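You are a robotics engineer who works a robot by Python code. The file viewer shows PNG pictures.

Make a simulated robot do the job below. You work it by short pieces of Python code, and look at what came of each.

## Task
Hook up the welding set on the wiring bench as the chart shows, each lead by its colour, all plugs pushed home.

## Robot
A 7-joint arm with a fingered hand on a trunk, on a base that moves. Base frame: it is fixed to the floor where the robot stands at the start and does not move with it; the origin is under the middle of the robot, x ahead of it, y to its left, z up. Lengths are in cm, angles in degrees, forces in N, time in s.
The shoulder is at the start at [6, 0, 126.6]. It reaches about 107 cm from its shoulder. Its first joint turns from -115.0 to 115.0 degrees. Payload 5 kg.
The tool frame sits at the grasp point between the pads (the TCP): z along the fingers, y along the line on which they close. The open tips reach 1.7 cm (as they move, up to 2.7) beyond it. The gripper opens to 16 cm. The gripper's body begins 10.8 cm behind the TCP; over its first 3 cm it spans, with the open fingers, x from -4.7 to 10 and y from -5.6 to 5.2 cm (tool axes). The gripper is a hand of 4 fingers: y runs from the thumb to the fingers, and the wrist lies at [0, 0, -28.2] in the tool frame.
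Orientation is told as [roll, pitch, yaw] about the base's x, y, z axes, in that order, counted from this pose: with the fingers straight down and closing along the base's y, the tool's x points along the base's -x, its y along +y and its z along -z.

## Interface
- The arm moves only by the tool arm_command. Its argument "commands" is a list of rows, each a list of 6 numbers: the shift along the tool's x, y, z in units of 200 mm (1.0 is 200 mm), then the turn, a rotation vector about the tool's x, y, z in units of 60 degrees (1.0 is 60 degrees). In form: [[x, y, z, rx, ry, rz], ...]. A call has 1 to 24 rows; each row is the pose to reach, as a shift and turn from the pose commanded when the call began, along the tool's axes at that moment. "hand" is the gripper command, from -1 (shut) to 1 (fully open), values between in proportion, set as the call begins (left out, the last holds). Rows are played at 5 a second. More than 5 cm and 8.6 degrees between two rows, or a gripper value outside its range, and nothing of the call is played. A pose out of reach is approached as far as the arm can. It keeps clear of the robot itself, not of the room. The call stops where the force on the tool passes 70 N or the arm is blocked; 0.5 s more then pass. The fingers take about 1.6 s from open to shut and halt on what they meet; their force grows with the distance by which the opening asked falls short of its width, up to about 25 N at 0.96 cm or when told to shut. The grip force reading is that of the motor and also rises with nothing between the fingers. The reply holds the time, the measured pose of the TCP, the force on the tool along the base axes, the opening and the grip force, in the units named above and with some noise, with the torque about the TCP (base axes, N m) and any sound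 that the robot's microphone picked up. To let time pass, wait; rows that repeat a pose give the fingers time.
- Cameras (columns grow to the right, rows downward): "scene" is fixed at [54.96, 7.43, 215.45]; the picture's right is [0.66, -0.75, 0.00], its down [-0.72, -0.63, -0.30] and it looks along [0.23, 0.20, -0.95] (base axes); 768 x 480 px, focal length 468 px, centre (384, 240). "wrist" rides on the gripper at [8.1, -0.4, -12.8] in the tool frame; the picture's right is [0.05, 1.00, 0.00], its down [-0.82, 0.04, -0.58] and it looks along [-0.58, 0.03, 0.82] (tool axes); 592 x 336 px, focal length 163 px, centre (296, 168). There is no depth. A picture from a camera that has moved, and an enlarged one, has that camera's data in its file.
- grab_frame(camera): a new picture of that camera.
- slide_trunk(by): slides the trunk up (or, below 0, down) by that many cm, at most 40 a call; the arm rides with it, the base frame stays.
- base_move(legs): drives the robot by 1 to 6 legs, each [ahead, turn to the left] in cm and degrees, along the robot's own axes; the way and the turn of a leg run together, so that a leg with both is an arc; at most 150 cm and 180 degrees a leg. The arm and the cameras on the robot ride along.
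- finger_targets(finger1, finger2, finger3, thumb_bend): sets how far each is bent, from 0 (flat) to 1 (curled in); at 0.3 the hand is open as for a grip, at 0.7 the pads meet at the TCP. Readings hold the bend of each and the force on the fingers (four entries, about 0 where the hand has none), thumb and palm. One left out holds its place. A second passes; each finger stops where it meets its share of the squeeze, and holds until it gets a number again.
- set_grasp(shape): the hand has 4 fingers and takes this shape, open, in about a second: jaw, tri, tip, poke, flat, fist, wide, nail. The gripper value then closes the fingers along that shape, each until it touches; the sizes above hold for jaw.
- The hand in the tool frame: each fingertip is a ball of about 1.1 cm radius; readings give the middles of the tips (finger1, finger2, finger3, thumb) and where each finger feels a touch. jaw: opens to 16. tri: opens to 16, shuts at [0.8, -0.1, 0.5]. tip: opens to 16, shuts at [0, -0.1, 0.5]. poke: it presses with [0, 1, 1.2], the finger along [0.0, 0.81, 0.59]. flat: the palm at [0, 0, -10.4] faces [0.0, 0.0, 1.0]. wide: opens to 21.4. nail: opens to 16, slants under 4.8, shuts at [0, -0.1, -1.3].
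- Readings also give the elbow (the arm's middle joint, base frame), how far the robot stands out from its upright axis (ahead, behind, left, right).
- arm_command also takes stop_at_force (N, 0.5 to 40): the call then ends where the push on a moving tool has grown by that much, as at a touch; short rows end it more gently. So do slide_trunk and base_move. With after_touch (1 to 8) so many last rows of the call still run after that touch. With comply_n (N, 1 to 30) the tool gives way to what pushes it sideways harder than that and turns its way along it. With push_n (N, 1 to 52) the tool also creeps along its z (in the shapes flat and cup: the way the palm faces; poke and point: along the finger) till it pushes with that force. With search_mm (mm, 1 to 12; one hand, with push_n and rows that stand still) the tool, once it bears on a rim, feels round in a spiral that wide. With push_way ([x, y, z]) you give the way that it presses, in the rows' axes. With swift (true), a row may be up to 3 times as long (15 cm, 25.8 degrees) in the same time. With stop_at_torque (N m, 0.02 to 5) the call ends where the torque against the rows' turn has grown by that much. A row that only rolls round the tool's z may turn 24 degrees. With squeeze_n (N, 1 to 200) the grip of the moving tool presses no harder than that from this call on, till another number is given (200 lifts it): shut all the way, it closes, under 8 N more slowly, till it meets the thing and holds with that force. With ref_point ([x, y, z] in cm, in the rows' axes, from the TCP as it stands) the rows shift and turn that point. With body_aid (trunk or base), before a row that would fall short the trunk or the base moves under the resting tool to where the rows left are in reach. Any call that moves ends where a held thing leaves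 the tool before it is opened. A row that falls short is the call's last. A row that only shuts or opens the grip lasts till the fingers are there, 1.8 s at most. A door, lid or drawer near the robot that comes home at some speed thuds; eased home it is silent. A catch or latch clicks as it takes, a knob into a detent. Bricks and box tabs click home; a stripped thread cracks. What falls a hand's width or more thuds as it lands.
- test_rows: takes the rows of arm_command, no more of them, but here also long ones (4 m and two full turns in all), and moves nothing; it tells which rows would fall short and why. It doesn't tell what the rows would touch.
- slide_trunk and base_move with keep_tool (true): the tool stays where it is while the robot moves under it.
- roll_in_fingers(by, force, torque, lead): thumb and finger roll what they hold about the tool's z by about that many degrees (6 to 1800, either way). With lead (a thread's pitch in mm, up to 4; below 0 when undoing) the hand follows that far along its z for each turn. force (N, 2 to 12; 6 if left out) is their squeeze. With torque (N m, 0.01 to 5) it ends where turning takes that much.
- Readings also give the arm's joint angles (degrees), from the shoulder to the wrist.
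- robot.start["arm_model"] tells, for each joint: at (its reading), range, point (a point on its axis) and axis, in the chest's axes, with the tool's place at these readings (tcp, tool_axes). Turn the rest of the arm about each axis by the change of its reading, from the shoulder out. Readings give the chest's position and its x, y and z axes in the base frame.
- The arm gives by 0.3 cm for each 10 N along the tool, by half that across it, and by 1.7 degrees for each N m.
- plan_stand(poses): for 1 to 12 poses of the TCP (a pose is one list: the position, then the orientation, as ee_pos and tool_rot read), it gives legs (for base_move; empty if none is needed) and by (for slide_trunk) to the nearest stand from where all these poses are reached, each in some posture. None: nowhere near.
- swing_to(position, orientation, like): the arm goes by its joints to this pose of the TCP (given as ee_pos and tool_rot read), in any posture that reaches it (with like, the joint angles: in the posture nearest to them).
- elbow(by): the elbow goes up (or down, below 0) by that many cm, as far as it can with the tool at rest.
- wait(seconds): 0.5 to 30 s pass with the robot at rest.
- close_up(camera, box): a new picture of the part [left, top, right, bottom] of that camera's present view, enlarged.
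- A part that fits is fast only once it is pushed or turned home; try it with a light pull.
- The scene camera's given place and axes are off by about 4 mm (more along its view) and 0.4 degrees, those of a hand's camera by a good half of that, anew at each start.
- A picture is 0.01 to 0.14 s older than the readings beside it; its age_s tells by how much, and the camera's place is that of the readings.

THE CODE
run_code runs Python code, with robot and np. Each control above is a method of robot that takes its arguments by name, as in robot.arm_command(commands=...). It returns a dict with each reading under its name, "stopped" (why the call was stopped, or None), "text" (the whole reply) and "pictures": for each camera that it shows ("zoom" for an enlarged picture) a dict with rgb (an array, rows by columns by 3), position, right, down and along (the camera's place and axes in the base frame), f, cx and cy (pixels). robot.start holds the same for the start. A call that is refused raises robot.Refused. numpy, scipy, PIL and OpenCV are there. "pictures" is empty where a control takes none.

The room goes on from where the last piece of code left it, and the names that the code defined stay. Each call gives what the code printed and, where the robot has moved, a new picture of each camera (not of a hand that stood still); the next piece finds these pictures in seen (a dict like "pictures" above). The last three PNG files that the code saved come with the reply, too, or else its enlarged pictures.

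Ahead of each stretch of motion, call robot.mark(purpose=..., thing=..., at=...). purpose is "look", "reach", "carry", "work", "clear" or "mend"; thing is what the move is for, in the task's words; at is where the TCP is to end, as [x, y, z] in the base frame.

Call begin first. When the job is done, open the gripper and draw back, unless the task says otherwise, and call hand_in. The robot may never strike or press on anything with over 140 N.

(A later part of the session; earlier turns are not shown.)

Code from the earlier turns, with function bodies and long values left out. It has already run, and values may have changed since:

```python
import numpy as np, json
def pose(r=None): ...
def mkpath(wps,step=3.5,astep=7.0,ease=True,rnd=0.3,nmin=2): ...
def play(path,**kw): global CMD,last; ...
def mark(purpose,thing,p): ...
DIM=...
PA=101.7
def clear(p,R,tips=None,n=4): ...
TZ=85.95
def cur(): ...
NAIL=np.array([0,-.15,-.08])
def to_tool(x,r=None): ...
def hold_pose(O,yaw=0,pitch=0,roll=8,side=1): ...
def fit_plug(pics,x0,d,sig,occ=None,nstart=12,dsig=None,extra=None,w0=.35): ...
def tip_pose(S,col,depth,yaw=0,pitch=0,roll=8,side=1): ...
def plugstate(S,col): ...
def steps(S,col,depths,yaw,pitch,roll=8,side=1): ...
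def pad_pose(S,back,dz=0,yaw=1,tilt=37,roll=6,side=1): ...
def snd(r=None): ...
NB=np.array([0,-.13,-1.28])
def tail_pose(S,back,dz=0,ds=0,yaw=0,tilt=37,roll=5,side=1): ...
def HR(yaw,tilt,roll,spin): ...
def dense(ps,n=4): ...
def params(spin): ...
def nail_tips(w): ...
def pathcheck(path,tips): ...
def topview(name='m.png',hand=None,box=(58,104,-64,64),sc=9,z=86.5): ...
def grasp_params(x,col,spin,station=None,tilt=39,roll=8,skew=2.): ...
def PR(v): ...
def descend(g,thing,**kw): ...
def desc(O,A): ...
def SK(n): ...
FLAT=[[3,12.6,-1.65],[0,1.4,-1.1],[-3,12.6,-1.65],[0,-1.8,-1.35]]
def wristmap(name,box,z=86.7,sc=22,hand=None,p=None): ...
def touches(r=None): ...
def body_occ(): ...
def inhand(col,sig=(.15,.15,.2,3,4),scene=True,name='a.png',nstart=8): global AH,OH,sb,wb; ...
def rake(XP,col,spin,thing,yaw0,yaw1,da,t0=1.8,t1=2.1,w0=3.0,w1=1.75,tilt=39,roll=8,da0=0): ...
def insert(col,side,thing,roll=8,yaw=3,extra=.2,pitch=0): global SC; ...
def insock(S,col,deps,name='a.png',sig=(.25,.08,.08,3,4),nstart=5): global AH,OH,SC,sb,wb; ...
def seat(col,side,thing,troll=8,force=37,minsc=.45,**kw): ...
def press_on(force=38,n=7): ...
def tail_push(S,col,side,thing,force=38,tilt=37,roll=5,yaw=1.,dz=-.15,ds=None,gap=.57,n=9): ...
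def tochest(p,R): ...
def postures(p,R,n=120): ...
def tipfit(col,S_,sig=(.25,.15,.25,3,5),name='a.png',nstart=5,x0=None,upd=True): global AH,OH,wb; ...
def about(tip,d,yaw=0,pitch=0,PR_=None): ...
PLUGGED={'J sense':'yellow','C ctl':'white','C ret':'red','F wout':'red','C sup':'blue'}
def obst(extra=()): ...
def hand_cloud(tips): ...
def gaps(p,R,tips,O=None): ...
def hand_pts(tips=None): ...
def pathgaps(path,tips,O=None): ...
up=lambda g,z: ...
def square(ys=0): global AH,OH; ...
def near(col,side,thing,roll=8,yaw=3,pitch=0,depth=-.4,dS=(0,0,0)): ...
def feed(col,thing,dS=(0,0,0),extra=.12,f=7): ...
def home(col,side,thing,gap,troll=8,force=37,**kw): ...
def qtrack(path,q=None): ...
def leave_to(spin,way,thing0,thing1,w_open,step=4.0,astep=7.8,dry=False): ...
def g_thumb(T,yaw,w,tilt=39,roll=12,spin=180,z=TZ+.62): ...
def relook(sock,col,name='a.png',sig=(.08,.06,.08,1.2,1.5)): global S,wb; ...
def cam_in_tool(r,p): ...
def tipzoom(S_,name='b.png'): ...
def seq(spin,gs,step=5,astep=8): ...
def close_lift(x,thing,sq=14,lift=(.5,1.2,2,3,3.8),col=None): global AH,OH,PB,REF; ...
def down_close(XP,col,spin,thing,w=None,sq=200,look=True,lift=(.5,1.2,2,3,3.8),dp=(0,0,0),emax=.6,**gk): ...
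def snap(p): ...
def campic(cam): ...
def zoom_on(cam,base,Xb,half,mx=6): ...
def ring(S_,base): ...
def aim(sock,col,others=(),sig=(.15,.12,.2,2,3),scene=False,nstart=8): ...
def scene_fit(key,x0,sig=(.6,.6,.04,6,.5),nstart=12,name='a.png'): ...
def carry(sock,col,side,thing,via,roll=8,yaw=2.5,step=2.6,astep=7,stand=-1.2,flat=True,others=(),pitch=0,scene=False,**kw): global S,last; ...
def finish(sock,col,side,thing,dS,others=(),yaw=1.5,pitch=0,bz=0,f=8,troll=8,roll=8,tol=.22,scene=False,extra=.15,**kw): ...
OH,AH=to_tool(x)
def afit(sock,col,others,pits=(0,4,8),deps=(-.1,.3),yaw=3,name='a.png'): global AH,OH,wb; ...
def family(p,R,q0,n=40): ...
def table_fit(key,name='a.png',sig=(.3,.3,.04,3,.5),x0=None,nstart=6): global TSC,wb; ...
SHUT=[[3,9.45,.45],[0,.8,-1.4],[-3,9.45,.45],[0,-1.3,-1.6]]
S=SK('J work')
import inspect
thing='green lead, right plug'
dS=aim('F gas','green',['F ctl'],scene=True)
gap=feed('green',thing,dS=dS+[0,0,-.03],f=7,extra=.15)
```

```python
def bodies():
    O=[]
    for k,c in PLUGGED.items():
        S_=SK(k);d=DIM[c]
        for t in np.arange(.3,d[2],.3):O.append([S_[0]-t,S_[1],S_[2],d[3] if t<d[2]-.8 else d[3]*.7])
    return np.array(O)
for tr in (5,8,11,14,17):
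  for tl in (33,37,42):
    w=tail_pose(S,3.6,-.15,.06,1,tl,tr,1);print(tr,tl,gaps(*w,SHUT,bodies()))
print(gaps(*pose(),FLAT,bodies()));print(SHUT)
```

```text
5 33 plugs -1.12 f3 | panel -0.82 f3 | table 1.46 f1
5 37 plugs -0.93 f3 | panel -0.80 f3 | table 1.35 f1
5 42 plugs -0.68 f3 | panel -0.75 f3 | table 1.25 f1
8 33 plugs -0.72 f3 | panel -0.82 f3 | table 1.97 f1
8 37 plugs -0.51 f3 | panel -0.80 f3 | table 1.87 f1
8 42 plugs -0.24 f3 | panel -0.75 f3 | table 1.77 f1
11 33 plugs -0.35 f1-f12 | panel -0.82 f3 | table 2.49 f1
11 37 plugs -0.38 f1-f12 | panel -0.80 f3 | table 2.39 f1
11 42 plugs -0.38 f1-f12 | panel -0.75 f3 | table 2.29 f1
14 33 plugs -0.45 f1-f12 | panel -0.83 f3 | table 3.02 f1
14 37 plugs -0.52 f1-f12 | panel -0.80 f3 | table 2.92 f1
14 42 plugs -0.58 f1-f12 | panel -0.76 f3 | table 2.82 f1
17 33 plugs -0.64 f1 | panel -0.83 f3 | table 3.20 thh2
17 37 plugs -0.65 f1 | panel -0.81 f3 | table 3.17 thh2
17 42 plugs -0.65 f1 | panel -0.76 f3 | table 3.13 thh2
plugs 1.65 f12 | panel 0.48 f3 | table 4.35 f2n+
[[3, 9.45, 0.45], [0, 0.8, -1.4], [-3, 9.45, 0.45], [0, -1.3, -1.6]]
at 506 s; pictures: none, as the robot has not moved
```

```python
def gapn(p,R,tips,O):
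    C,N=hand_cloud(tips);W=p+C[:,:3]@R.T
    D=(np.linalg.norm(W[:,None]-O[None,:,:3],axis=2)-C[:,3:4]-O[None,:,3]).min(1)
    pa=np.where(W[:,2]-C[:,3]<110,PA-W[:,0]-C[:,3],99)
    return D.min(),N[D.argmin()],pa.min(),N[pa.argmin()],(W[:,2]-C[:,3]-TZ).min()
def tail_search(S,col,side,yaws=(1,4,7),tilts=(30,37,45,52),rolls=(5,8,11,14,18,22,26),top=10):
    d=DIM[col];B=bodies();res=[]
    for y in yaws:
      for tl in tilts:
        for tr in rolls:
            G=[gapn(*tail_pose(S,d[2]+b,-.15,0,y,tl,tr,side),SHUT,B) for b in (0,1,2.2)];k=int(np.argmin([g[0] for g in G]))
            res.append((min(G[k][0],.5)+.5*min(G[0][2],.3),y,tl,tr,G[k][0],G[k][1],G[0][2],G[0][3],G[0][4]))
    res.sort(key=lambda t:-t[0])
    for t in res[:top]:print('yaw %d tilt %d roll %d | plugs %.2f %s | panel %.2f %s | table %.2f'%t[1:])
    return res
res=tail_search(S,'green',1,top=25)
print(NB,NAIL)
```

```text
yaw 7 tilt 52 roll 8 | plugs 0.28 f1-f12 | panel 0.42 f3 | table 1.63
yaw 7 tilt 30 roll 26 | plugs 0.38 f1 | panel 0.08 f3 | table 2.64
yaw 7 tilt 45 roll 11 | plugs 0.07 f1-f12 | panel 0.28 f3 | table 2.24
yaw 7 tilt 30 roll 14 | plugs 0.06 f3 | panel 0.17 f3 | table 3.10
yaw 7 tilt 30 roll 22 | plugs 0.08 f1 | panel 0.12 f3 | table 2.90
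yaw 7 tilt 45 roll 8 | plugs -0.01 f3 | panel 0.29 f3 | table 1.72
yaw 7 tilt 52 roll 11 | plugs -0.05 f1-f12 | panel 0.40 f3 | table 2.16
yaw 7 tilt 37 roll 26 | plugs 0.06 f1 | panel 0.09 f3 | table 2.59
yaw 7 tilt 37 roll 11 | plugs -0.00 f3 | panel 0.20 f3 | table 2.39
yaw 7 tilt 52 roll 5 | plugs -0.09 f3 | panel 0.43 f3 | table 1.11
yaw 7 tilt 30 roll 18 | plugs -0.01 f1 | panel 0.14 f3 | table 3.16
yaw 4 tilt 52 roll 8 | plugs 0.09 f1-f12 | panel -0.08 f3 | table 1.63
yaw 7 tilt 37 roll 14 | plugs -0.05 f1 | panel 0.18 f3 | table 2.92
yaw 7 tilt 45 roll 14 | plugs -0.20 f1 | panel 0.26 f3 | table 2.77
yaw 4 tilt 30 roll 26 | plugs 0.08 f1 | panel -0.38 f3 | table 2.64
yaw 7 tilt 52 roll 14 | plugs -0.28 f1-f12 | panel 0.38 f3 | table 2.26
yaw 4 tilt 45 roll 8 | plugs -0.05 f3 | panel -0.21 f3 | table 1.72
yaw 4 tilt 52 roll 5 | plugs -0.12 f3 | panel -0.07 f3 | table 1.11
yaw 7 tilt 37 roll 22 | plugs -0.23 f1 | panel 0.12 f3 | table 2.85
yaw 7 tilt 45 roll 26 | plugs -0.25 f1 | panel 0.15 f3 | table 2.52
yaw 7 tilt 37 roll 18 | plugs -0.28 f1 | panel 0.15 f3 | table 3.11
yaw 7 tilt 30 roll 11 | plugs -0.36 f3 | panel 0.18 f3 | table 2.58
yaw 7 tilt 45 roll 5 | plugs -0.43 f3 | panel 0.30 f3 | table 1.20
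yaw 4 tilt 37 roll 11 | plugs -0.14 f1-f12 | panel -0.31 f3 | table 2.39
yaw 7 tilt 52 roll 26 | plugs -0.43 f1 | panel 0.26 f3 | table 1.94
[ 0.   -0.13 -1.28] [ 0.   -0.15 -0.08]
at 506 s; pictures: none, as the robot has not moved
```

```python
ok=home('green',1,thing,gap,troll=10.5,yaw=5,tilt=39)
```

```text
t 507.6 stop None | p [ 96.34 -15.23  89.83] z [ 0.61  0.2  -0.76] | F [-0.22 -0.03 -0.9 ] M [-0.02 -0.06 -0.07] | w 2.31 g 0.1 ff [0.0, 0.0, 0.0, 0.0, 0.0, 0.0] | tips [[3.03, 12.49, -1.53], [0.03, 2.03, -1.08], [-3.08, 12.47, -1.47], [0.03, -2.49, -1.49]] | q [-10.9, 69.4, -44.3, 101.9, -39.4, -67.7, -0.6] el [ 68.14   4.84 139.02]
 off by [ 0.18  0.07 -0.04]
t 511.6 stop None | p [ 98.03 -15.21  89.61] z [ 0.61  0.21 -0.76] | F [-36.56   2.51   0.8 ] M [ 0.11 -0.4   0.11] | w 0.29 g 25.4 ff [0.0, 4.6, 0.2, 0.0, 6.6, 0.0] | tips [[2.99, 10.57, -0.1], [-0.02, 0.77, -1.44], [-2.99, 9.49, 0.52], [0.02, -1.25, -1.75]] | q [-9.9, 70.5, -43.7, 97.8, -41.5, -66.2, 1.6] el [ 68.42   4.65 138.32]
['mean force: [-35.17, -8.52, 0.55]', 'touch: [-, [-0.8, 0.27, -0.99], -, [-0.73, -0.33, -0.67]]', 'heard: snap']
gap 0.06 score 0.55 [(0.77, 0.48), (0.06, 0.55)]
 tip-socket [ 1.44  0.03 -0.  ] yaw,pitch [-0.07 -0.87]
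SNAP
at 512 s; pictures: scene, wrist, a.png
```

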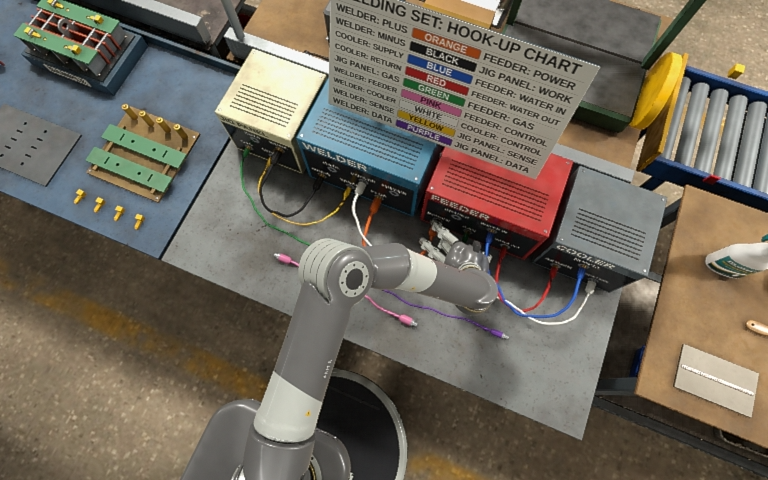

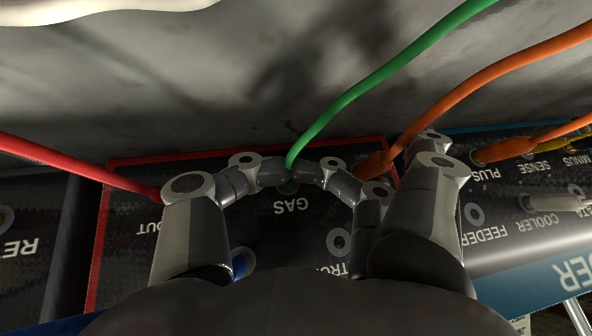

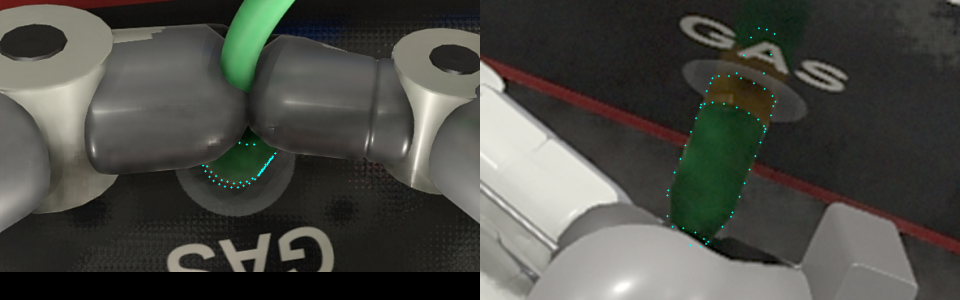

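```python
PLUGGED['F gas']='green'
XP=scene_fit('pinkL',[75.3,31.8,88])
XR=scene_fit('pinkR',[72.7,-11,-92],name='b.png')
g=grasp_params(XP,'pink',0);print(g)
topview('m.png',hand=[clear(*PR(g),nail_tips(2.5))])
```

```text
pinkL [75.31 31.58 87.05 90.38  0.1 ] score 0.58
pinkR [ 72.62 -10.98  87.06 -92.15  -0.02] score 0.58
[75.33 29.18 86.57 92.38 39.    8.    0.  ]
 panel: [(17.22, 'thh1'), (17.41, 'w2'), (18.82, 'w1'), (19.33, 'thb')]  table: [(-0.03, 'thn+'), (0.17, 'thh2'), (0.22, 'f2n+'), (0.25, 'th'), (0.5, 'f1')]
at 512 s; pictures: a.png, b.png, m.png
```

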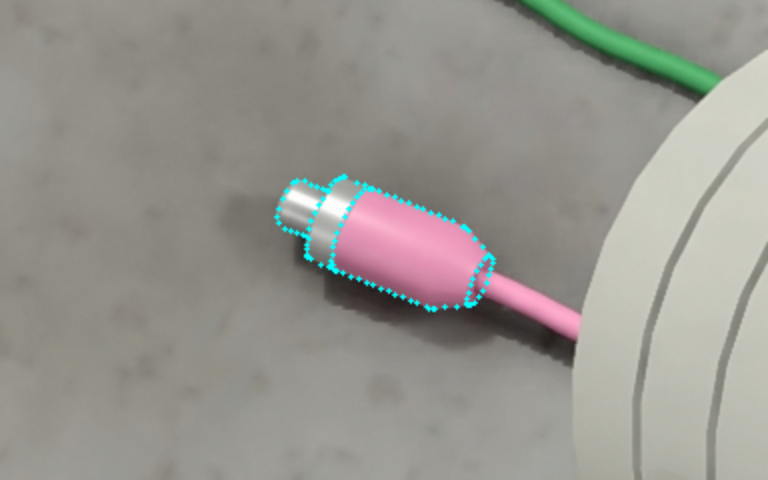

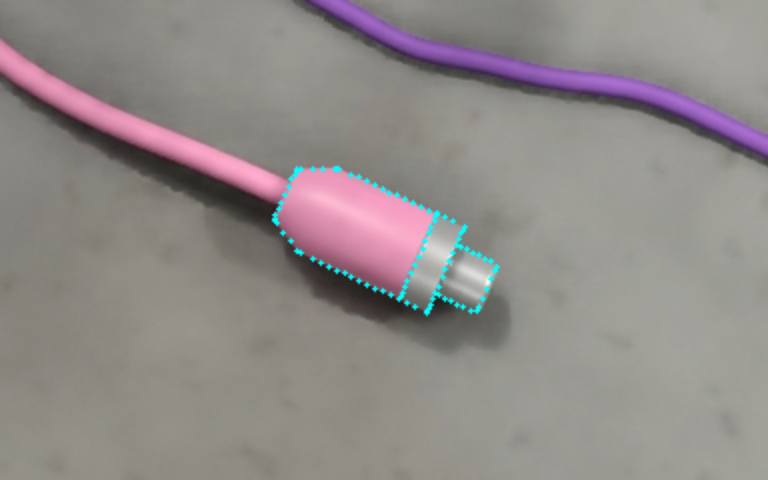

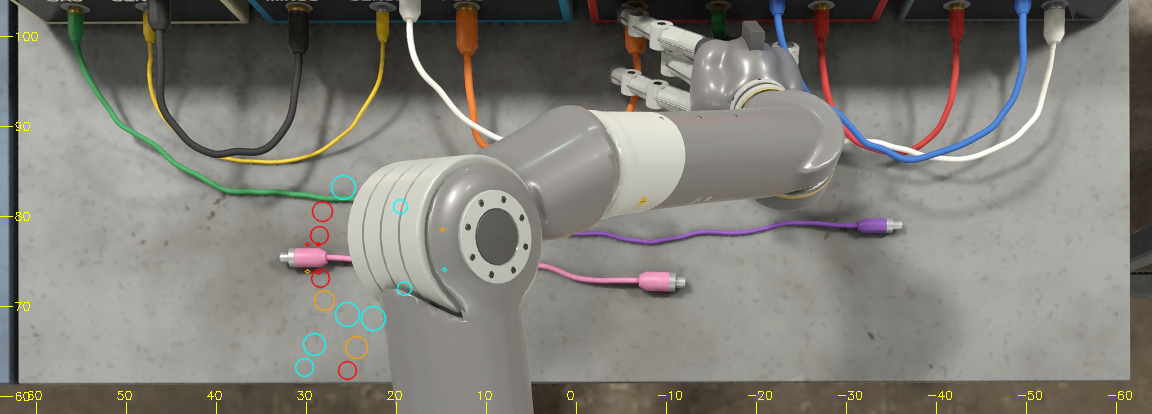

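```python
g=grasp_params(XP,'pink',0,station=2.4,tilt=38,roll=7,skew=1)
p0=params(0);print(p0)
way=[[90,-12,97,12,39,9,0],[83,4,99,45,39,8,0],[77,22,95,80,38,7,0],list(up(g,4))]
leave_to(0,way,'green lead, right plug','pink lead, left plug',2.5,dry=True)
Sf=SK('W feeder');print(Sf)
seq(0,way+[g,up(g,4),[80,20,97,65,38,8,0],[88,9,99,20,38,8,0],[98,6.8,98,2,38,12,0]])
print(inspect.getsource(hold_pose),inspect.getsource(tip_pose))
```

```text
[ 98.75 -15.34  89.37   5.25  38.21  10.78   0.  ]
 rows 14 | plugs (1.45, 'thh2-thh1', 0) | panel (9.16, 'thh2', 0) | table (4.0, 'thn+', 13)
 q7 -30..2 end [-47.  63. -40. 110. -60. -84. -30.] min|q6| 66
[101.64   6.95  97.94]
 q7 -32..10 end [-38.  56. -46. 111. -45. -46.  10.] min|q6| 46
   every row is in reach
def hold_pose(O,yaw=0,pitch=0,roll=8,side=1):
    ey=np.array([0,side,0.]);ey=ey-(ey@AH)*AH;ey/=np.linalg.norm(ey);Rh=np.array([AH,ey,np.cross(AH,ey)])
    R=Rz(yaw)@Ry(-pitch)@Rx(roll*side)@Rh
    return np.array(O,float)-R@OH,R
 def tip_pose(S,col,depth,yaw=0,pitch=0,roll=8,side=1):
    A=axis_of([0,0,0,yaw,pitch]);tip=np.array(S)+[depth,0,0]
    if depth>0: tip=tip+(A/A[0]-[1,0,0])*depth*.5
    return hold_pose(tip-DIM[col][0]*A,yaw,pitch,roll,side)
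at 512 s; pictures: scene, wrist
```

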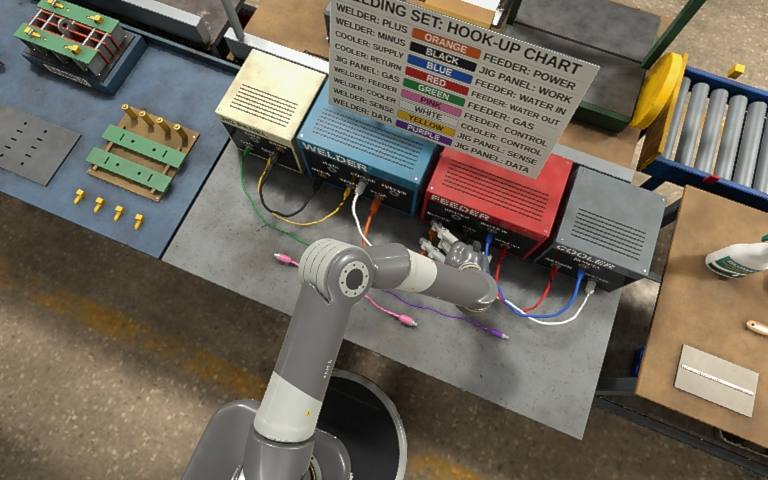

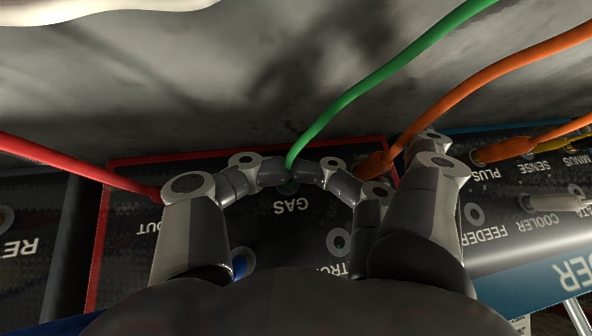

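```python
way=[[92.5,-12.5,93.5,9,39,10,0],[86,-4,98,28,39,9,0],[79,14,98.5,64,38,8,0],[75.8,26.5,93.5,87,38,7,0],list(up(g,4))]
r=leave_to(0,way,'green lead, right plug','pink lead, left plug',2.5)
XP=table_fit('pinkL',x0=XP)
g=grasp_params(XP,'pink',0,station=2.4,tilt=38,roll=7,skew=1)
wristmap('m.png',(62,90,12,40),hand=[clear(*PR(g),nail_tips(2.5))])
```

```text
rows 14 | plugs (1.88, 'thh1', 0) | panel (9.04, 'thh2', 0) | table (4.0, 'thn+', 13)
 q7 -30..2 end [-47.  63. -40. 110. -60. -84. -30.] min|q6| 66
t 512.9 stop None | p [ 92.28 -10.88  94.24] z [ 0.6   0.25 -0.76] | F [0.63 0.   0.  ] M [-0.01  0.    0.01] | w 2.61 g 0.1 ff [0.0, 0.1, 0.0, 0.0, 0.1, 0.0] | tips [[2.92, 11.99, -1.04], [0.02, 2.31, -1.11], [-2.97, 12.4, -1.44], [0.0, -2.78, -1.36]] | q [-16.0, 61.5, -46.4, 112.8, -40.8, -71.6, -6.8] el [ 65.93   7.6  143.99]
t 516.0 stop None | p [75.33 29.14 91.02] z [-0.11  0.62 -0.78] | F [-0.25  0.19  0.  ] M [ 0.   -0.03  0.01] | w 2.5 g 0.2 ff [0.1, 0.0, 0.0, 0.0, 0.1, 0.0] | tips [[3.03, 12.48, -1.5], [0.02, 2.31, -1.11], [-3.04, 12.35, -1.44], [0.0, -2.52, -1.29]] | q [-47.0, 62.1, -40.2, 110.3, -60.6, -84.4, -30.0] el [ 57.15  24.95 143.5 ]
[]
pinkL [75.26 31.58 86.99 90.21  0.11] moved [-0.05  0.   -0.07 -0.17  0.01] score 0.55
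 panel: [(17.4, 'thh1'), (18.15, 'w2'), (19.33, 'w1'), (19.65, 'thb')]  table: [(0.0, 'thn+'), (0.2, 'f2n+'), (0.28, 'thh2'), (0.31, 'th'), (0.33, 'f1')]
at 516 s; pictures: scene, wrist, a.png, m.png
```

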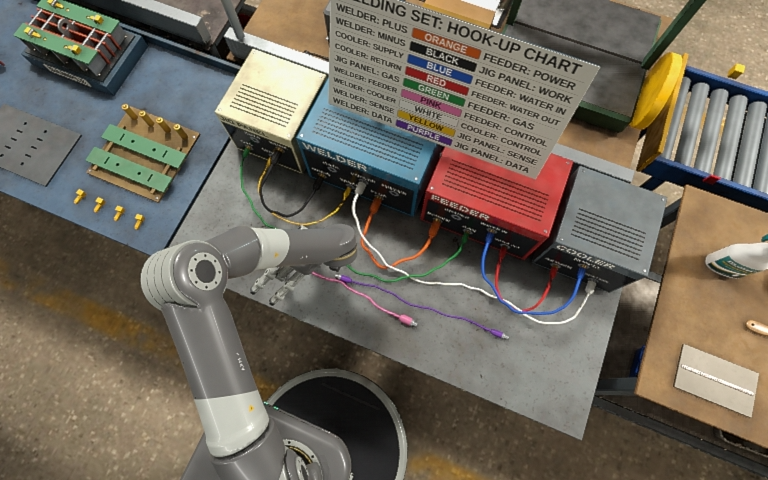

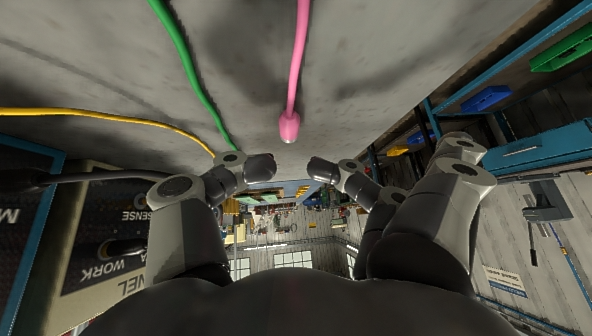

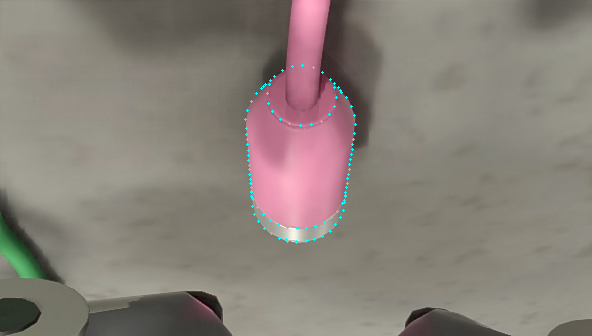

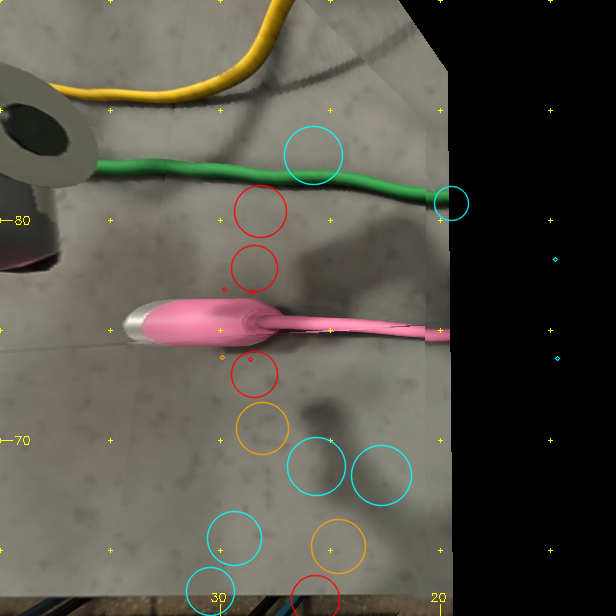

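```python
thing='pink lead, left plug'
if TSC>.4:
    r=down_close(XP,'pink',0,thing,station=2.4,tilt=38,roll=7,skew=1.5,emax=.3,dp=(-.08,0,0))
```

```text
t 517.3 stop None | p [74.92 29.15 87.57] z [-0.12  0.61 -0.78] | F [ 0.41 -0.66  0.8 ] M [0.01 0.02 0.  ] | w 2.5 g 0.2 ff [0.1, 0.0, 0.1, 0.1, 0.0, 0.0] | tips [[3.03, 12.48, -1.5], [0.02, 2.31, -1.11], [-3.04, 12.35, -1.44], [0.0, -2.52, -1.29]] | q [-46.1, 66.0, -38.1, 108.8, -58.3, -83.0, -33.6] el [ 58.22  25.43 140.68]
t 518.7 stop stopped in row 4: the force on the tool changed by as much as was asked; the commanded pose now lies on the row's line, as far along as the tool got | p [75.09 29.17 86.63] z [-0.11  0.61 -0.78] | F [ 0.41  0.92 -0.5 ] M [-0.02 -0.    0.  ] | w 2.51 g 0.0 ff [0.1, 0.0, 0.1, 0.0, 0.1, 0.0] | tips [[3.03, 12.48, -1.5], [0.02, 2.31, -1.11], [-3.04, 12.35, -1.44], [0.02, -2.55, -1.4]] | q [-45.7, 66.9, -37.4, 108.2, -57.7, -82.3, -34.1] el [ 58.48  25.19 140.26]
["stopped in row 4: the force on the tool changed by as much as was asked; the commanded pose now lies on the row's line, as far along as the tool got"]
 above plan by [ 0.06 -0.06  0.1 ]
t 520.0 stop None | p [75.03 29.14 86.67] z [-0.11  0.61 -0.78] | F [-0.69 -1.46  2.3 ] M [-0.1   0.3   0.06] | w 1.24 g 24.8 ff [2.7, 19.6, 0.1, 0.0, 19.3, 0.0] | tips [[3.02, 11.57, -0.85], [-0.04, 1.6, -1.21], [-3.02, 11.14, -0.4], [0.03, -2.09, -1.48]] | q [-45.6, 67.0, -37.4, 108.0, -58.1, -82.5, -33.5] el [ 58.55  25.41 140.27]
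['mean force: [-0.2, 0.27, 0.65]', 'touch: [[3.64, 11.51, -0.12], [-0.09, 0.81, -0.71], -, [-0.2, -1.23, -0.73]]']
 on bench [75.23 31.55 86.98 90.54 -0.49] score 0.44 z-true -0.07
t 521.4 stop None | p [75.01 29.28 90.55] z [-0.11  0.61 -0.78] | F [-0.7  -0.19  1.  ] M [-0.03  0.01 -0.01] | w 1.24 g 25.3 ff [0.0, 19.8, 0.0, 0.0, 19.3, 0.0] | tips [[2.99, 9.39, 0.46], [-0.04, 1.6, -1.21], [-3.03, 9.48, 0.42], [0.03, -2.09, -1.48]] | q [-47.0, 61.8, -39.3, 110.9, -61.0, -82.6, -31.7] el [ 57.06  24.97 143.56]
['touch: [-, [-0.1, 0.74, -0.74], -, [-0.2, -1.22, -0.67]]']
plug [75.19 31.76 90.84 90.5  -0.17] score 0.42 n 1
plug [75.19 31.84 90.83 90.49 -0.03] score 0.25 n 2
 in hand: O [-2.15 -0.22  1.27] tilt 38.0 yslope -1.1 axis at x=0: [ 0.   -0.17 -0.41] station -2.73
at 521 s; pictures: scene, wrist, b.png, a.png
```

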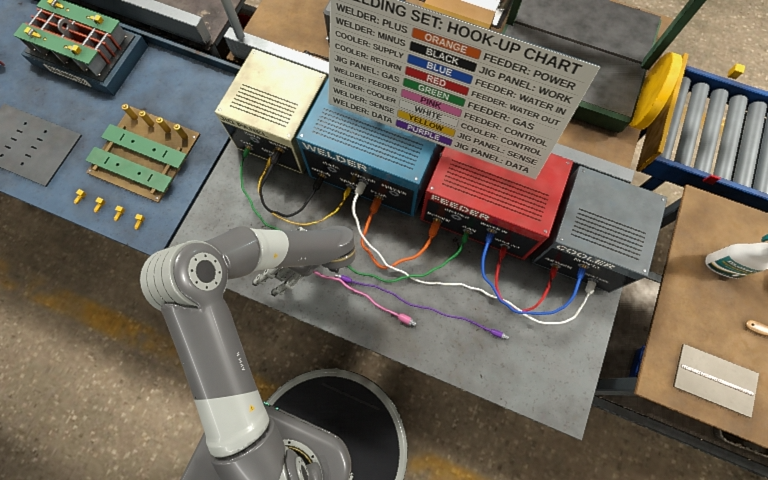

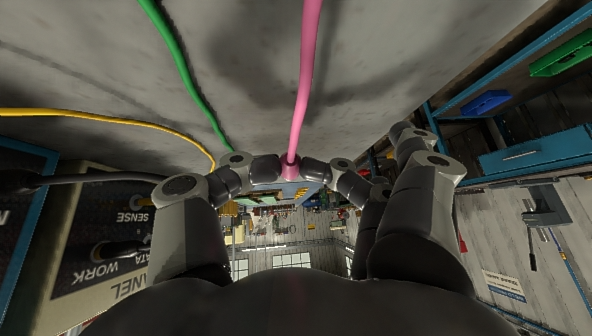

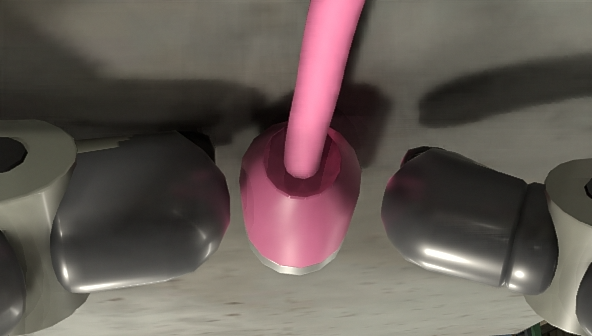

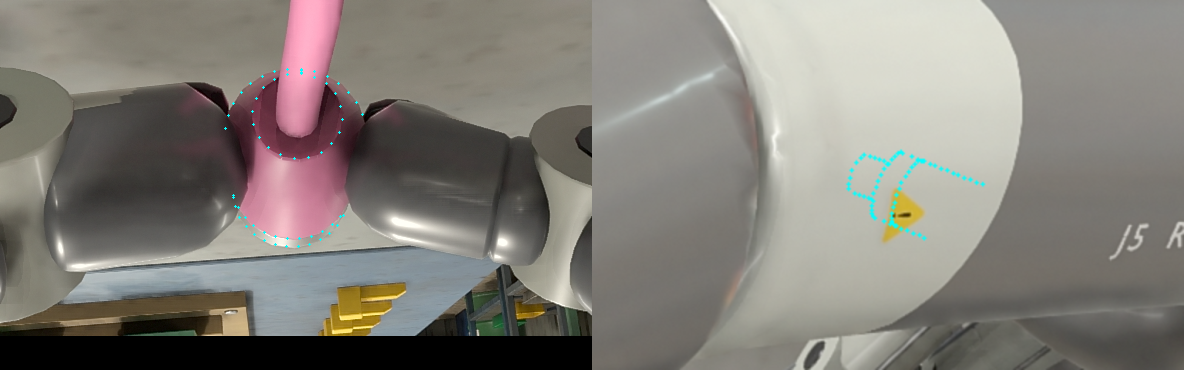

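```python
Sf=SK('W feeder')
for ro in (4,8,12,16):
    for y in (1,3):
        w=tip_pose(Sf,'pink',.7,y,0,ro,1);print(ro,y,gaps(*w,FLAT),'||',gaps(*w,FLAT,bodies())[:22])
res=tail_search(Sf,'pink',1,top=12)
via=[[81.5,26,96.5,70],[87.5,16,100.5,35],[94,8.5,99,9]]
wps=[hold_pose(v[:3],v[3],0,8,1) for v in via]+[tip_pose(Sf,'pink',-2.4,2,0,8,1),tip_pose(Sf,'pink',-1.2,2,0,8,1)];path=mkpath(wps,2.6,7);pathgaps(path,FLAT);qtrack(path)
```

```text
4 1 plugs 0.27 f12 | panel 0.89 f3 | table 10.91 f1 || plugs 2.02 f12 | panel
4 3 plugs 0.21 f12 | panel 1.33 f3 | table 10.91 f1 || plugs 2.28 f12 | panel
8 1 plugs 0.82 f12 | panel 0.89 f3 | table 11.15 thn+ || plugs 2.25 f12 | panel
8 3 plugs 0.80 f12 | panel 1.31 f3 | table 11.15 thn+ || plugs 2.47 f1-f12 | pa
12 1 plugs 1.42 f12 | panel 0.88 f3 | table 11.06 thh2 || plugs 2.56 f1-f12 | pa
12 3 plugs 1.41 f12 | panel 1.29 f3 | table 11.06 thh2 || plugs 2.73 f1-f12 | pa
16 1 plugs 2.04 f12 | panel 0.87 f3 | table 10.76 thh2 || plugs 2.91 f1-f12 | pa
16 3 plugs 2.05 f12 | panel 1.27 f3 | table 10.76 thh2 || plugs 3.08 f1-f12 | pa
yaw 7 tilt 30 roll 18 | plugs 0.71 f3 | panel 0.63 f3 | table 10.20
yaw 7 tilt 30 roll 22 | plugs 1.31 f3 | panel 0.60 f3 | table 9.94
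yaw 7 tilt 30 roll 26 | plugs 1.53 f1 | panel 0.57 f3 | table 9.68
yaw 7 tilt 37 roll 18 | plugs 0.96 f1 | panel 0.64 f3 | table 10.15
yaw 7 tilt 37 roll 22 | plugs 0.99 f1 | panel 0.61 f3 | table 9.89
yaw 7 tilt 37 roll 26 | plugs 1.17 f1 | panel 0.57 f3 | table 9.63
yaw 7 tilt 45 roll 14 | plugs 0.78 f1 | panel 0.74 f3 | table 9.81
yaw 7 tilt 45 roll 18 | plugs 0.60 f1 | panel 0.71 f3 | table 10.07
yaw 7 tilt 45 roll 22 | plugs 0.59 f1 | panel 0.68 f3 | table 9.81
yaw 7 tilt 45 roll 26 | plugs 0.76 f1 | panel 0.64 f3 | table 9.56
yaw 7 tilt 52 roll 11 | plugs 0.79 f1 | panel 0.89 f3 | table 9.20
yaw 7 tilt 52 roll 14 | plugs 0.52 f1 | panel 0.86 f3 | table 9.30
 rows 17 | plugs (1.24, 'f12', 16) | panel (3.0, 'f3', 16) | table (4.78, 'f2n+', 0)
 q7 -31..4 end [-41.  55. -46. 113. -43. -43.   4.] min|q6| 43
at 521 s; pictures: none, as the robot has not moved
```

```python
dS=carry('W feeder','pink',1,thing,via=via,yaw=1.5,roll=8,others=['F ctl','W data'])
tipzoom(S+dS)
```

```text
rows 17 | plugs (1.23, 'f12', 16) | panel (2.89, 'f3', 16) | table (4.78, 'f2n+', 0)
t 526.1 stop None | p [97.05  7.03 97.47] z [ 0.61  0.14 -0.78] | F [ 1.11 -0.47  0.3 ] M [-0.04 -0.01 -0.01] | w 13.13 g 19.9 ff [0.0, 19.6, 0.1, 0.1, 19.2, 0.0] | tips [[2.98, 12.16, -1.21], [-0.04, 1.6, -1.21], [-2.98, 12.57, -1.65], [0.03, -2.09, -1.48]] | q [-40.9, 55.3, -46.4, 113.1, -43.7, -43.2, 5.4] el [ 58.07  20.46 148.01]
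['touch: [-, [-0.07, 0.8, -0.64], -, [-0.24, -1.2, -0.7]]']
plug [99.42  6.89 97.8   2.07 -0.28] score 0.46 n 1
 in hand: O [-2.09 -0.21  1.16] tilt 38.0 yslope -0.8 axis at x=0: [ 0.   -0.17 -0.47] station -2.65
   F ctl [ 0.15 -0.04 -0.08] inl 1.00
  dS [ 0.15 -0.04 -0.08]
 tip-socket [-1.32  0.03 -0.06] yaw,pitch [ 2.07 -0.28]
at 526 s; pictures: scene, wrist, a.png, b.png
```

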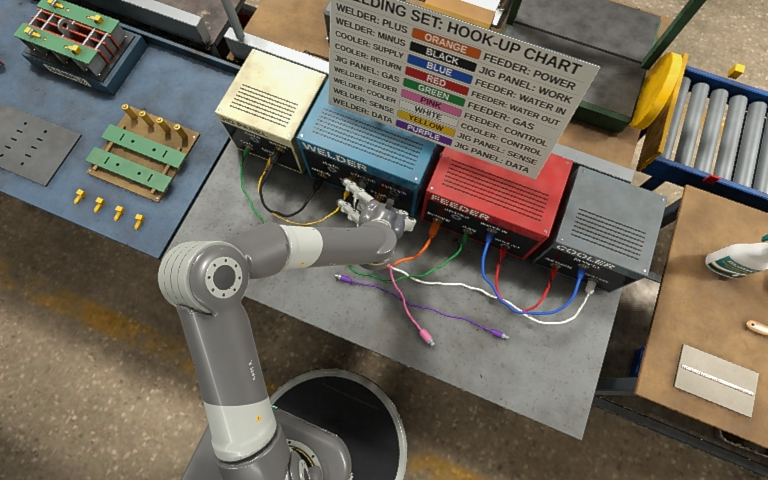

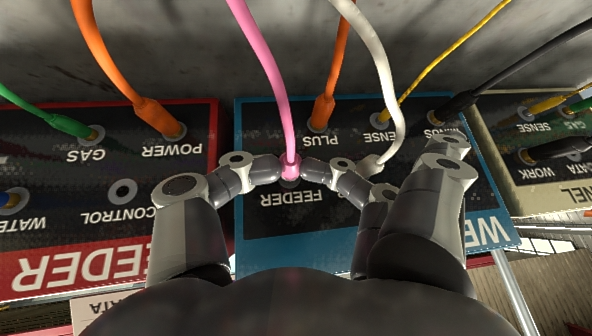

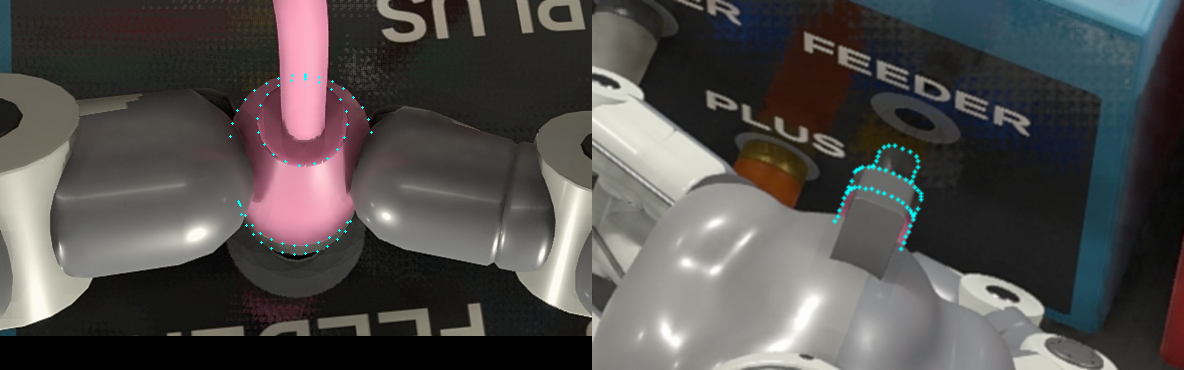

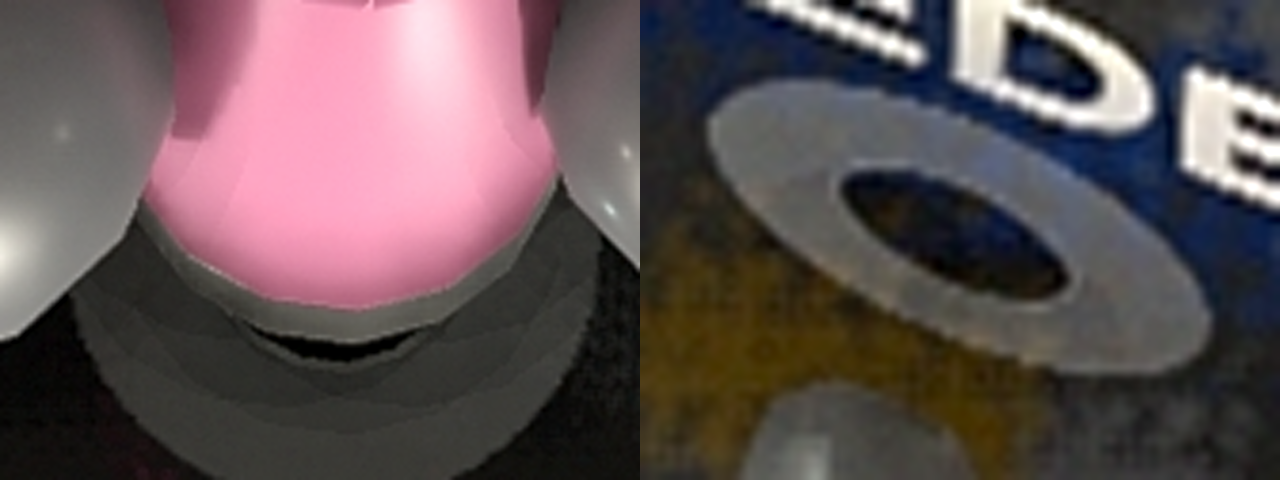

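```python
dS=aim('W feeder','pink',['F ctl'],scene=True)
r=near('pink',1,thing,yaw=1.2,pitch=0,depth=-.38,dS=dS*[.5,1,.6]+[0,0,.04])
dS=aim('W feeder','pink',['F ctl'],scene=True);tipzoom(S+dS)
```

```text
plug [99.4   6.88 97.81  1.91 -0.26] score 0.47 n 1
plug [99.45  6.88 97.8   1.84 -0.2 ] score 0.44 n 2
 in hand: O [-2.1  -0.22  1.18] tilt 37.9 yslope -1.0 axis at x=0: [ 0.   -0.18 -0.46] station -2.67
   F ctl [ 0.15 -0.04 -0.08] inl 1.00
  dS [ 0.15 -0.04 -0.08]
 tip-socket [-1.29  0.01 -0.06] yaw,pitch [ 1.84 -0.2 ]
t 526.9 stop None | p [97.97  7.15 97.59] z [ 0.61  0.13 -0.78] | F [-0.06  0.13 -0.3 ] M [ 0.02 -0.02  0.01] | w 13.13 g 19.1 ff [0.0, 19.6, 0.0, 0.0, 19.2, 0.0] | tips [[2.98, 12.16, -1.21], [-0.04, 1.6, -1.21], [-2.98, 12.57, -1.65], [0.03, -2.09, -1.48]] | q [-40.5, 55.6, -46.0, 111.7, -44.0, -42.0, 6.3] el [ 58.32  20.58 147.8 ]
 tip-socket [-0.31  0.09 -0.  ] yaw,pitch [1.12 0.02]
plug [100.28   6.97  97.94   1.23  -0.1 ] score 0.48 n 1
plug [100.29   6.96  97.94   1.01  -0.07] score 0.44 n 2
 in hand: O [-2.06 -0.23  1.13] tilt 38.0 yslope -1.1 axis at x=0: [ 0.   -0.18 -0.48] station -2.61
   F ctl [ 0.18 -0.01 -0.08] inl 1.00
  dS [ 0.18 -0.01 -0.08]
 tip-socket [-0.48  0.03  0.08] yaw,pitch [ 1.01 -0.07]
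at 527 s; pictures: scene, wrist, a.png, b.png
```

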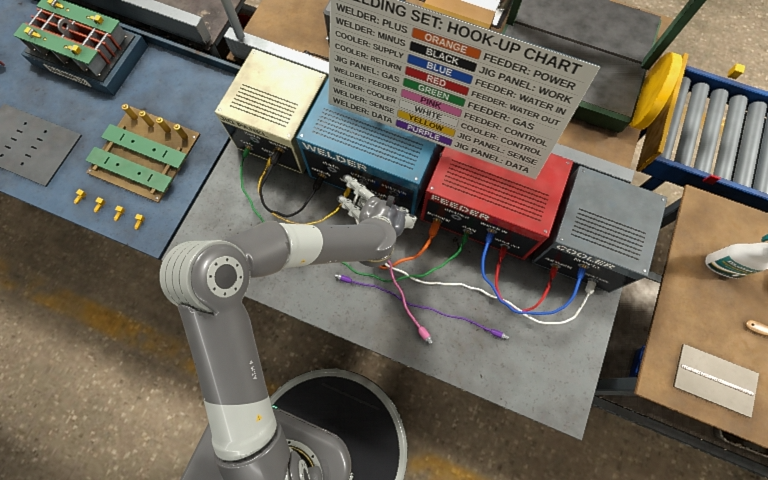

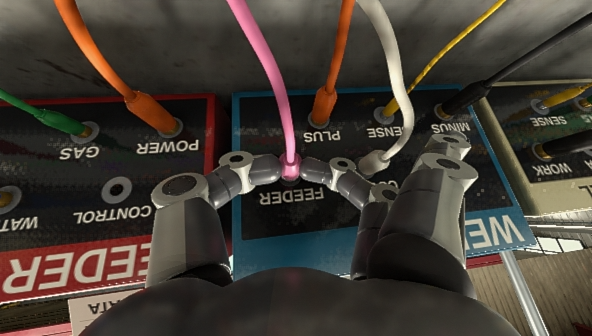

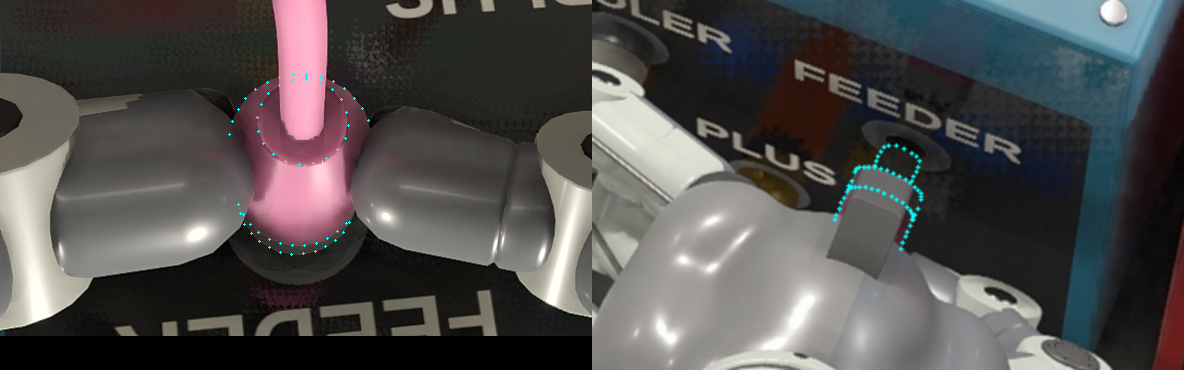

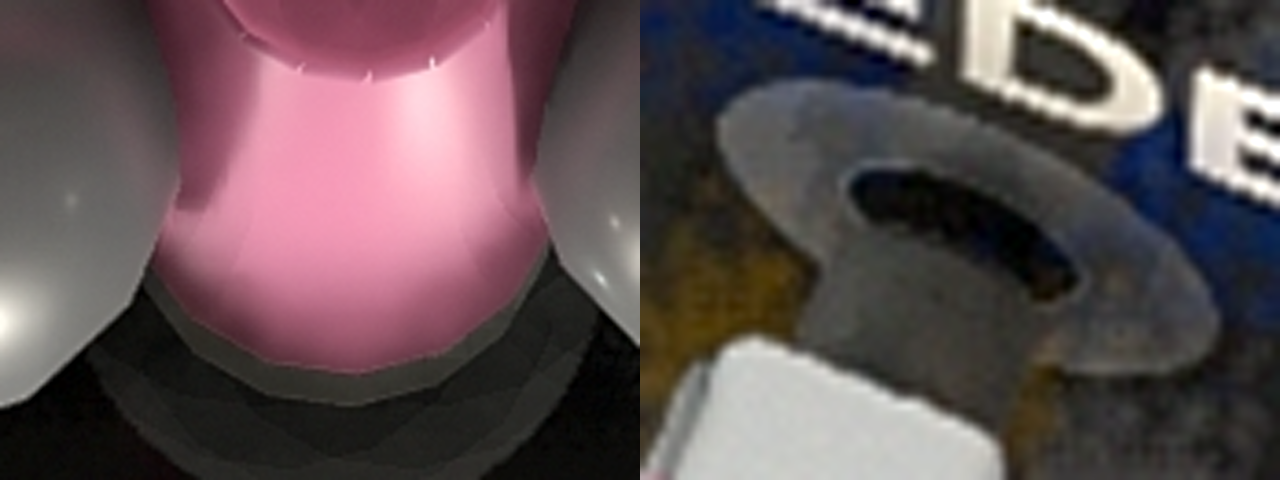

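```python
gap=feed('pink',thing,dS=np.array([.05,-.01,-.02]),f=11,extra=.2);tipzoom(S,'c.png')
```

```text
tip-socket [-0.35  0.04  0.02] yaw,pitch [ 1.01 -0.07]
t 528.5 stop None | p [98.69  7.19 97.57] z [ 0.61  0.13 -0.78] | F [-8.95  0.96 -0.7 ] M [-0.02 -0.06  0.02] | w 13.12 g 20.6 ff [0.0, 21.2, 0.1, 0.0, 20.5, 0.0] | tips [[2.98, 12.16, -1.21], [-0.04, 1.6, -1.21], [-2.98, 12.57, -1.65], [0.03, -2.09, -1.48]] | q [-39.4, 56.2, -45.4, 109.8, -45.7, -41.3, 7.6] el [ 59.    19.96 147.48]
['touch: [-, [-0.11, 0.75, -0.51], -, [-0.18, -1.2, -0.74]]']
 tip-socket [ 0.42  0.06 -0.03] yaw,pitch [ 1.01 -0.26]
gap 0.46 score 0.40 [(1.16, 0.36), (0.64, 0.4), (0.46, 0.4)]
 tip-socket [ 0.59  0.14 -0.03] yaw,pitch [1.82 0.57]
at 529 s; pictures: scene, wrist, b.png, c.png
```

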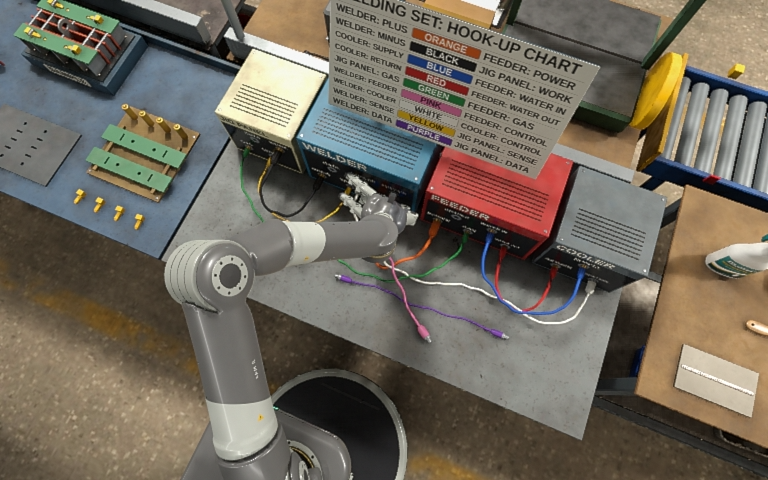

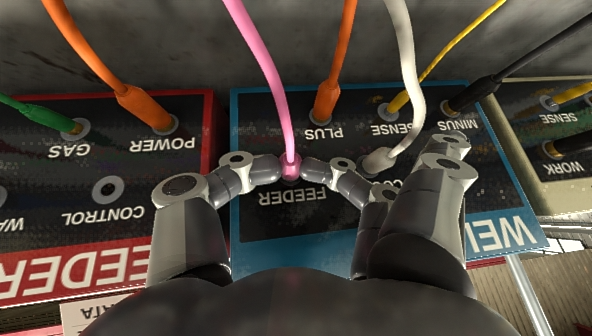

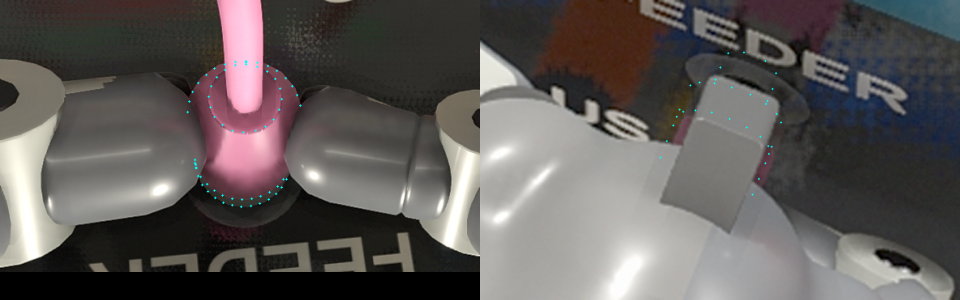

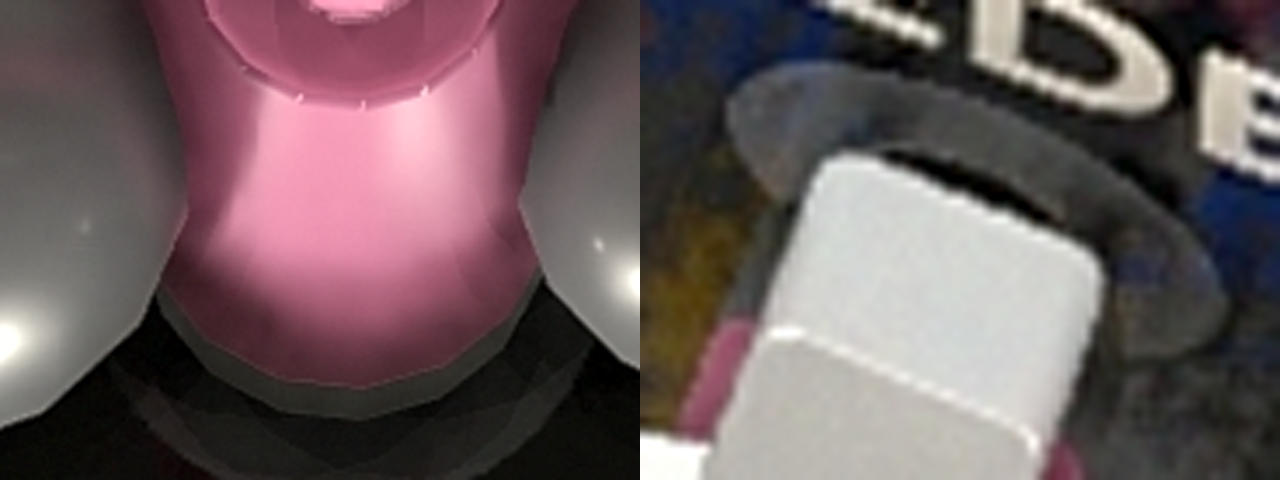

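```python
print(OH,AH)
x,dS_=afit('W feeder','pink',['F ctl'],pits=(0,3),deps=(-.05,.25,.5),yaw=1)
```

```text
[-2.19 -0.18  1.25] [-0.8  -0.    0.61]
0.47 [100.97   7.04  97.94   1.91   0.07] tip [0.36 0.08 0.01]
0.47 [100.95   7.04  97.94   1.94  -0.01] tip [0.34 0.09 0.01]
0.47 [100.89   7.03  97.95   1.93  -0.17] tip [0.27 0.08 0.02]
 in hand: O [-2.04 -0.18  1.08] tilt 37.8 yslope -0.2 axis at x=0: [ 0.   -0.17 -0.5 ] station -2.58
 dS [ 0.02  0.04 -0.01] 1
at 529 s; pictures: a.png
```

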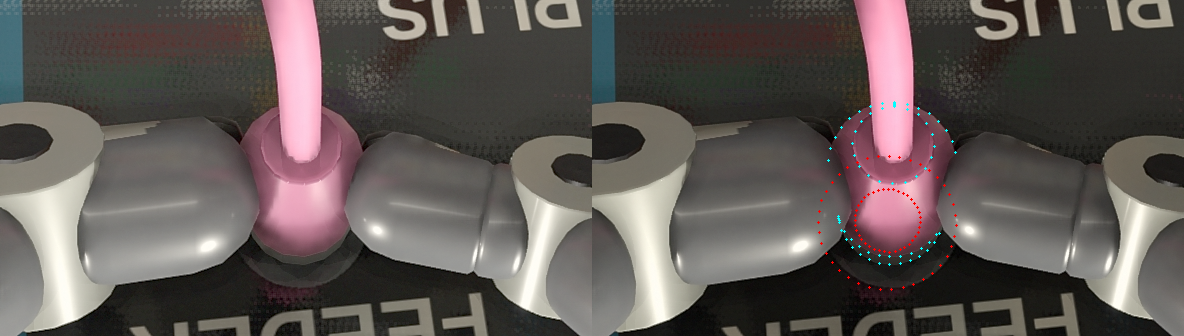

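```python
P_,R_=cur();mark('work',thing,pose()[0]+[.7,0,0]);print(P_-pose()[0])
r=play([(P_+[d_,-.03,0],R_) for d_ in (.2,.4,.6,.8,1.0,1.15,1.15)],stop_at_force=30);print(snd());plugstate(S,'pink')
x,dS_=afit('W feeder','pink',['F ctl'],pits=(0,3),deps=(.4,.7,1.0),yaw=1)
```

```text
[ 0.18 -0.   -0.05]
t 530.1 stop None | p [99.45  7.05 97.55] z [ 0.61  0.13 -0.78] | F [-20.87   0.59  -0.9 ] M [ 0.03 -0.08 -0.11] | w 13.07 g 24.2 ff [0.0, 24.5, 0.1, 0.0, 23.4, 0.0] | tips [[2.98, 12.16, -1.21], [-0.04, 1.6, -1.21], [-2.98, 12.57, -1.65], [0.08, -2.15, -1.6]] | q [-38.7, 56.4, -44.9, 108.3, -47.3, -40.5, 8.7] el [ 59.3   19.74 146.9 ]
['touch: [-, [-0.15, 0.85, -0.63], -, [-0.29, -1.22, -0.53]]', 'heard: snap']
 tip-socket [ 1.14 -0.02 -0.02] yaw,pitch [ 1.75 -0.04]
0.44 [101.59   6.92  97.88   1.79  -0.92] tip [ 0.89  0.08 -0.01]
0.44 [101.6    6.93  97.87   1.89  -0.96] tip [ 0.9   0.09 -0.01]
0.44 [101.56   6.93  97.88   1.91  -1.02] tip [ 0.86  0.09 -0.  ]
 in hand: O [-1.9  -0.15  1.03] tilt 38.6 yslope -0.2 axis at x=0: [ 0.   -0.14 -0.49] station -2.43
 dS [ 0.1  -0.08 -0.07] 1
at 530 s; pictures: scene, wrist, a.png
```

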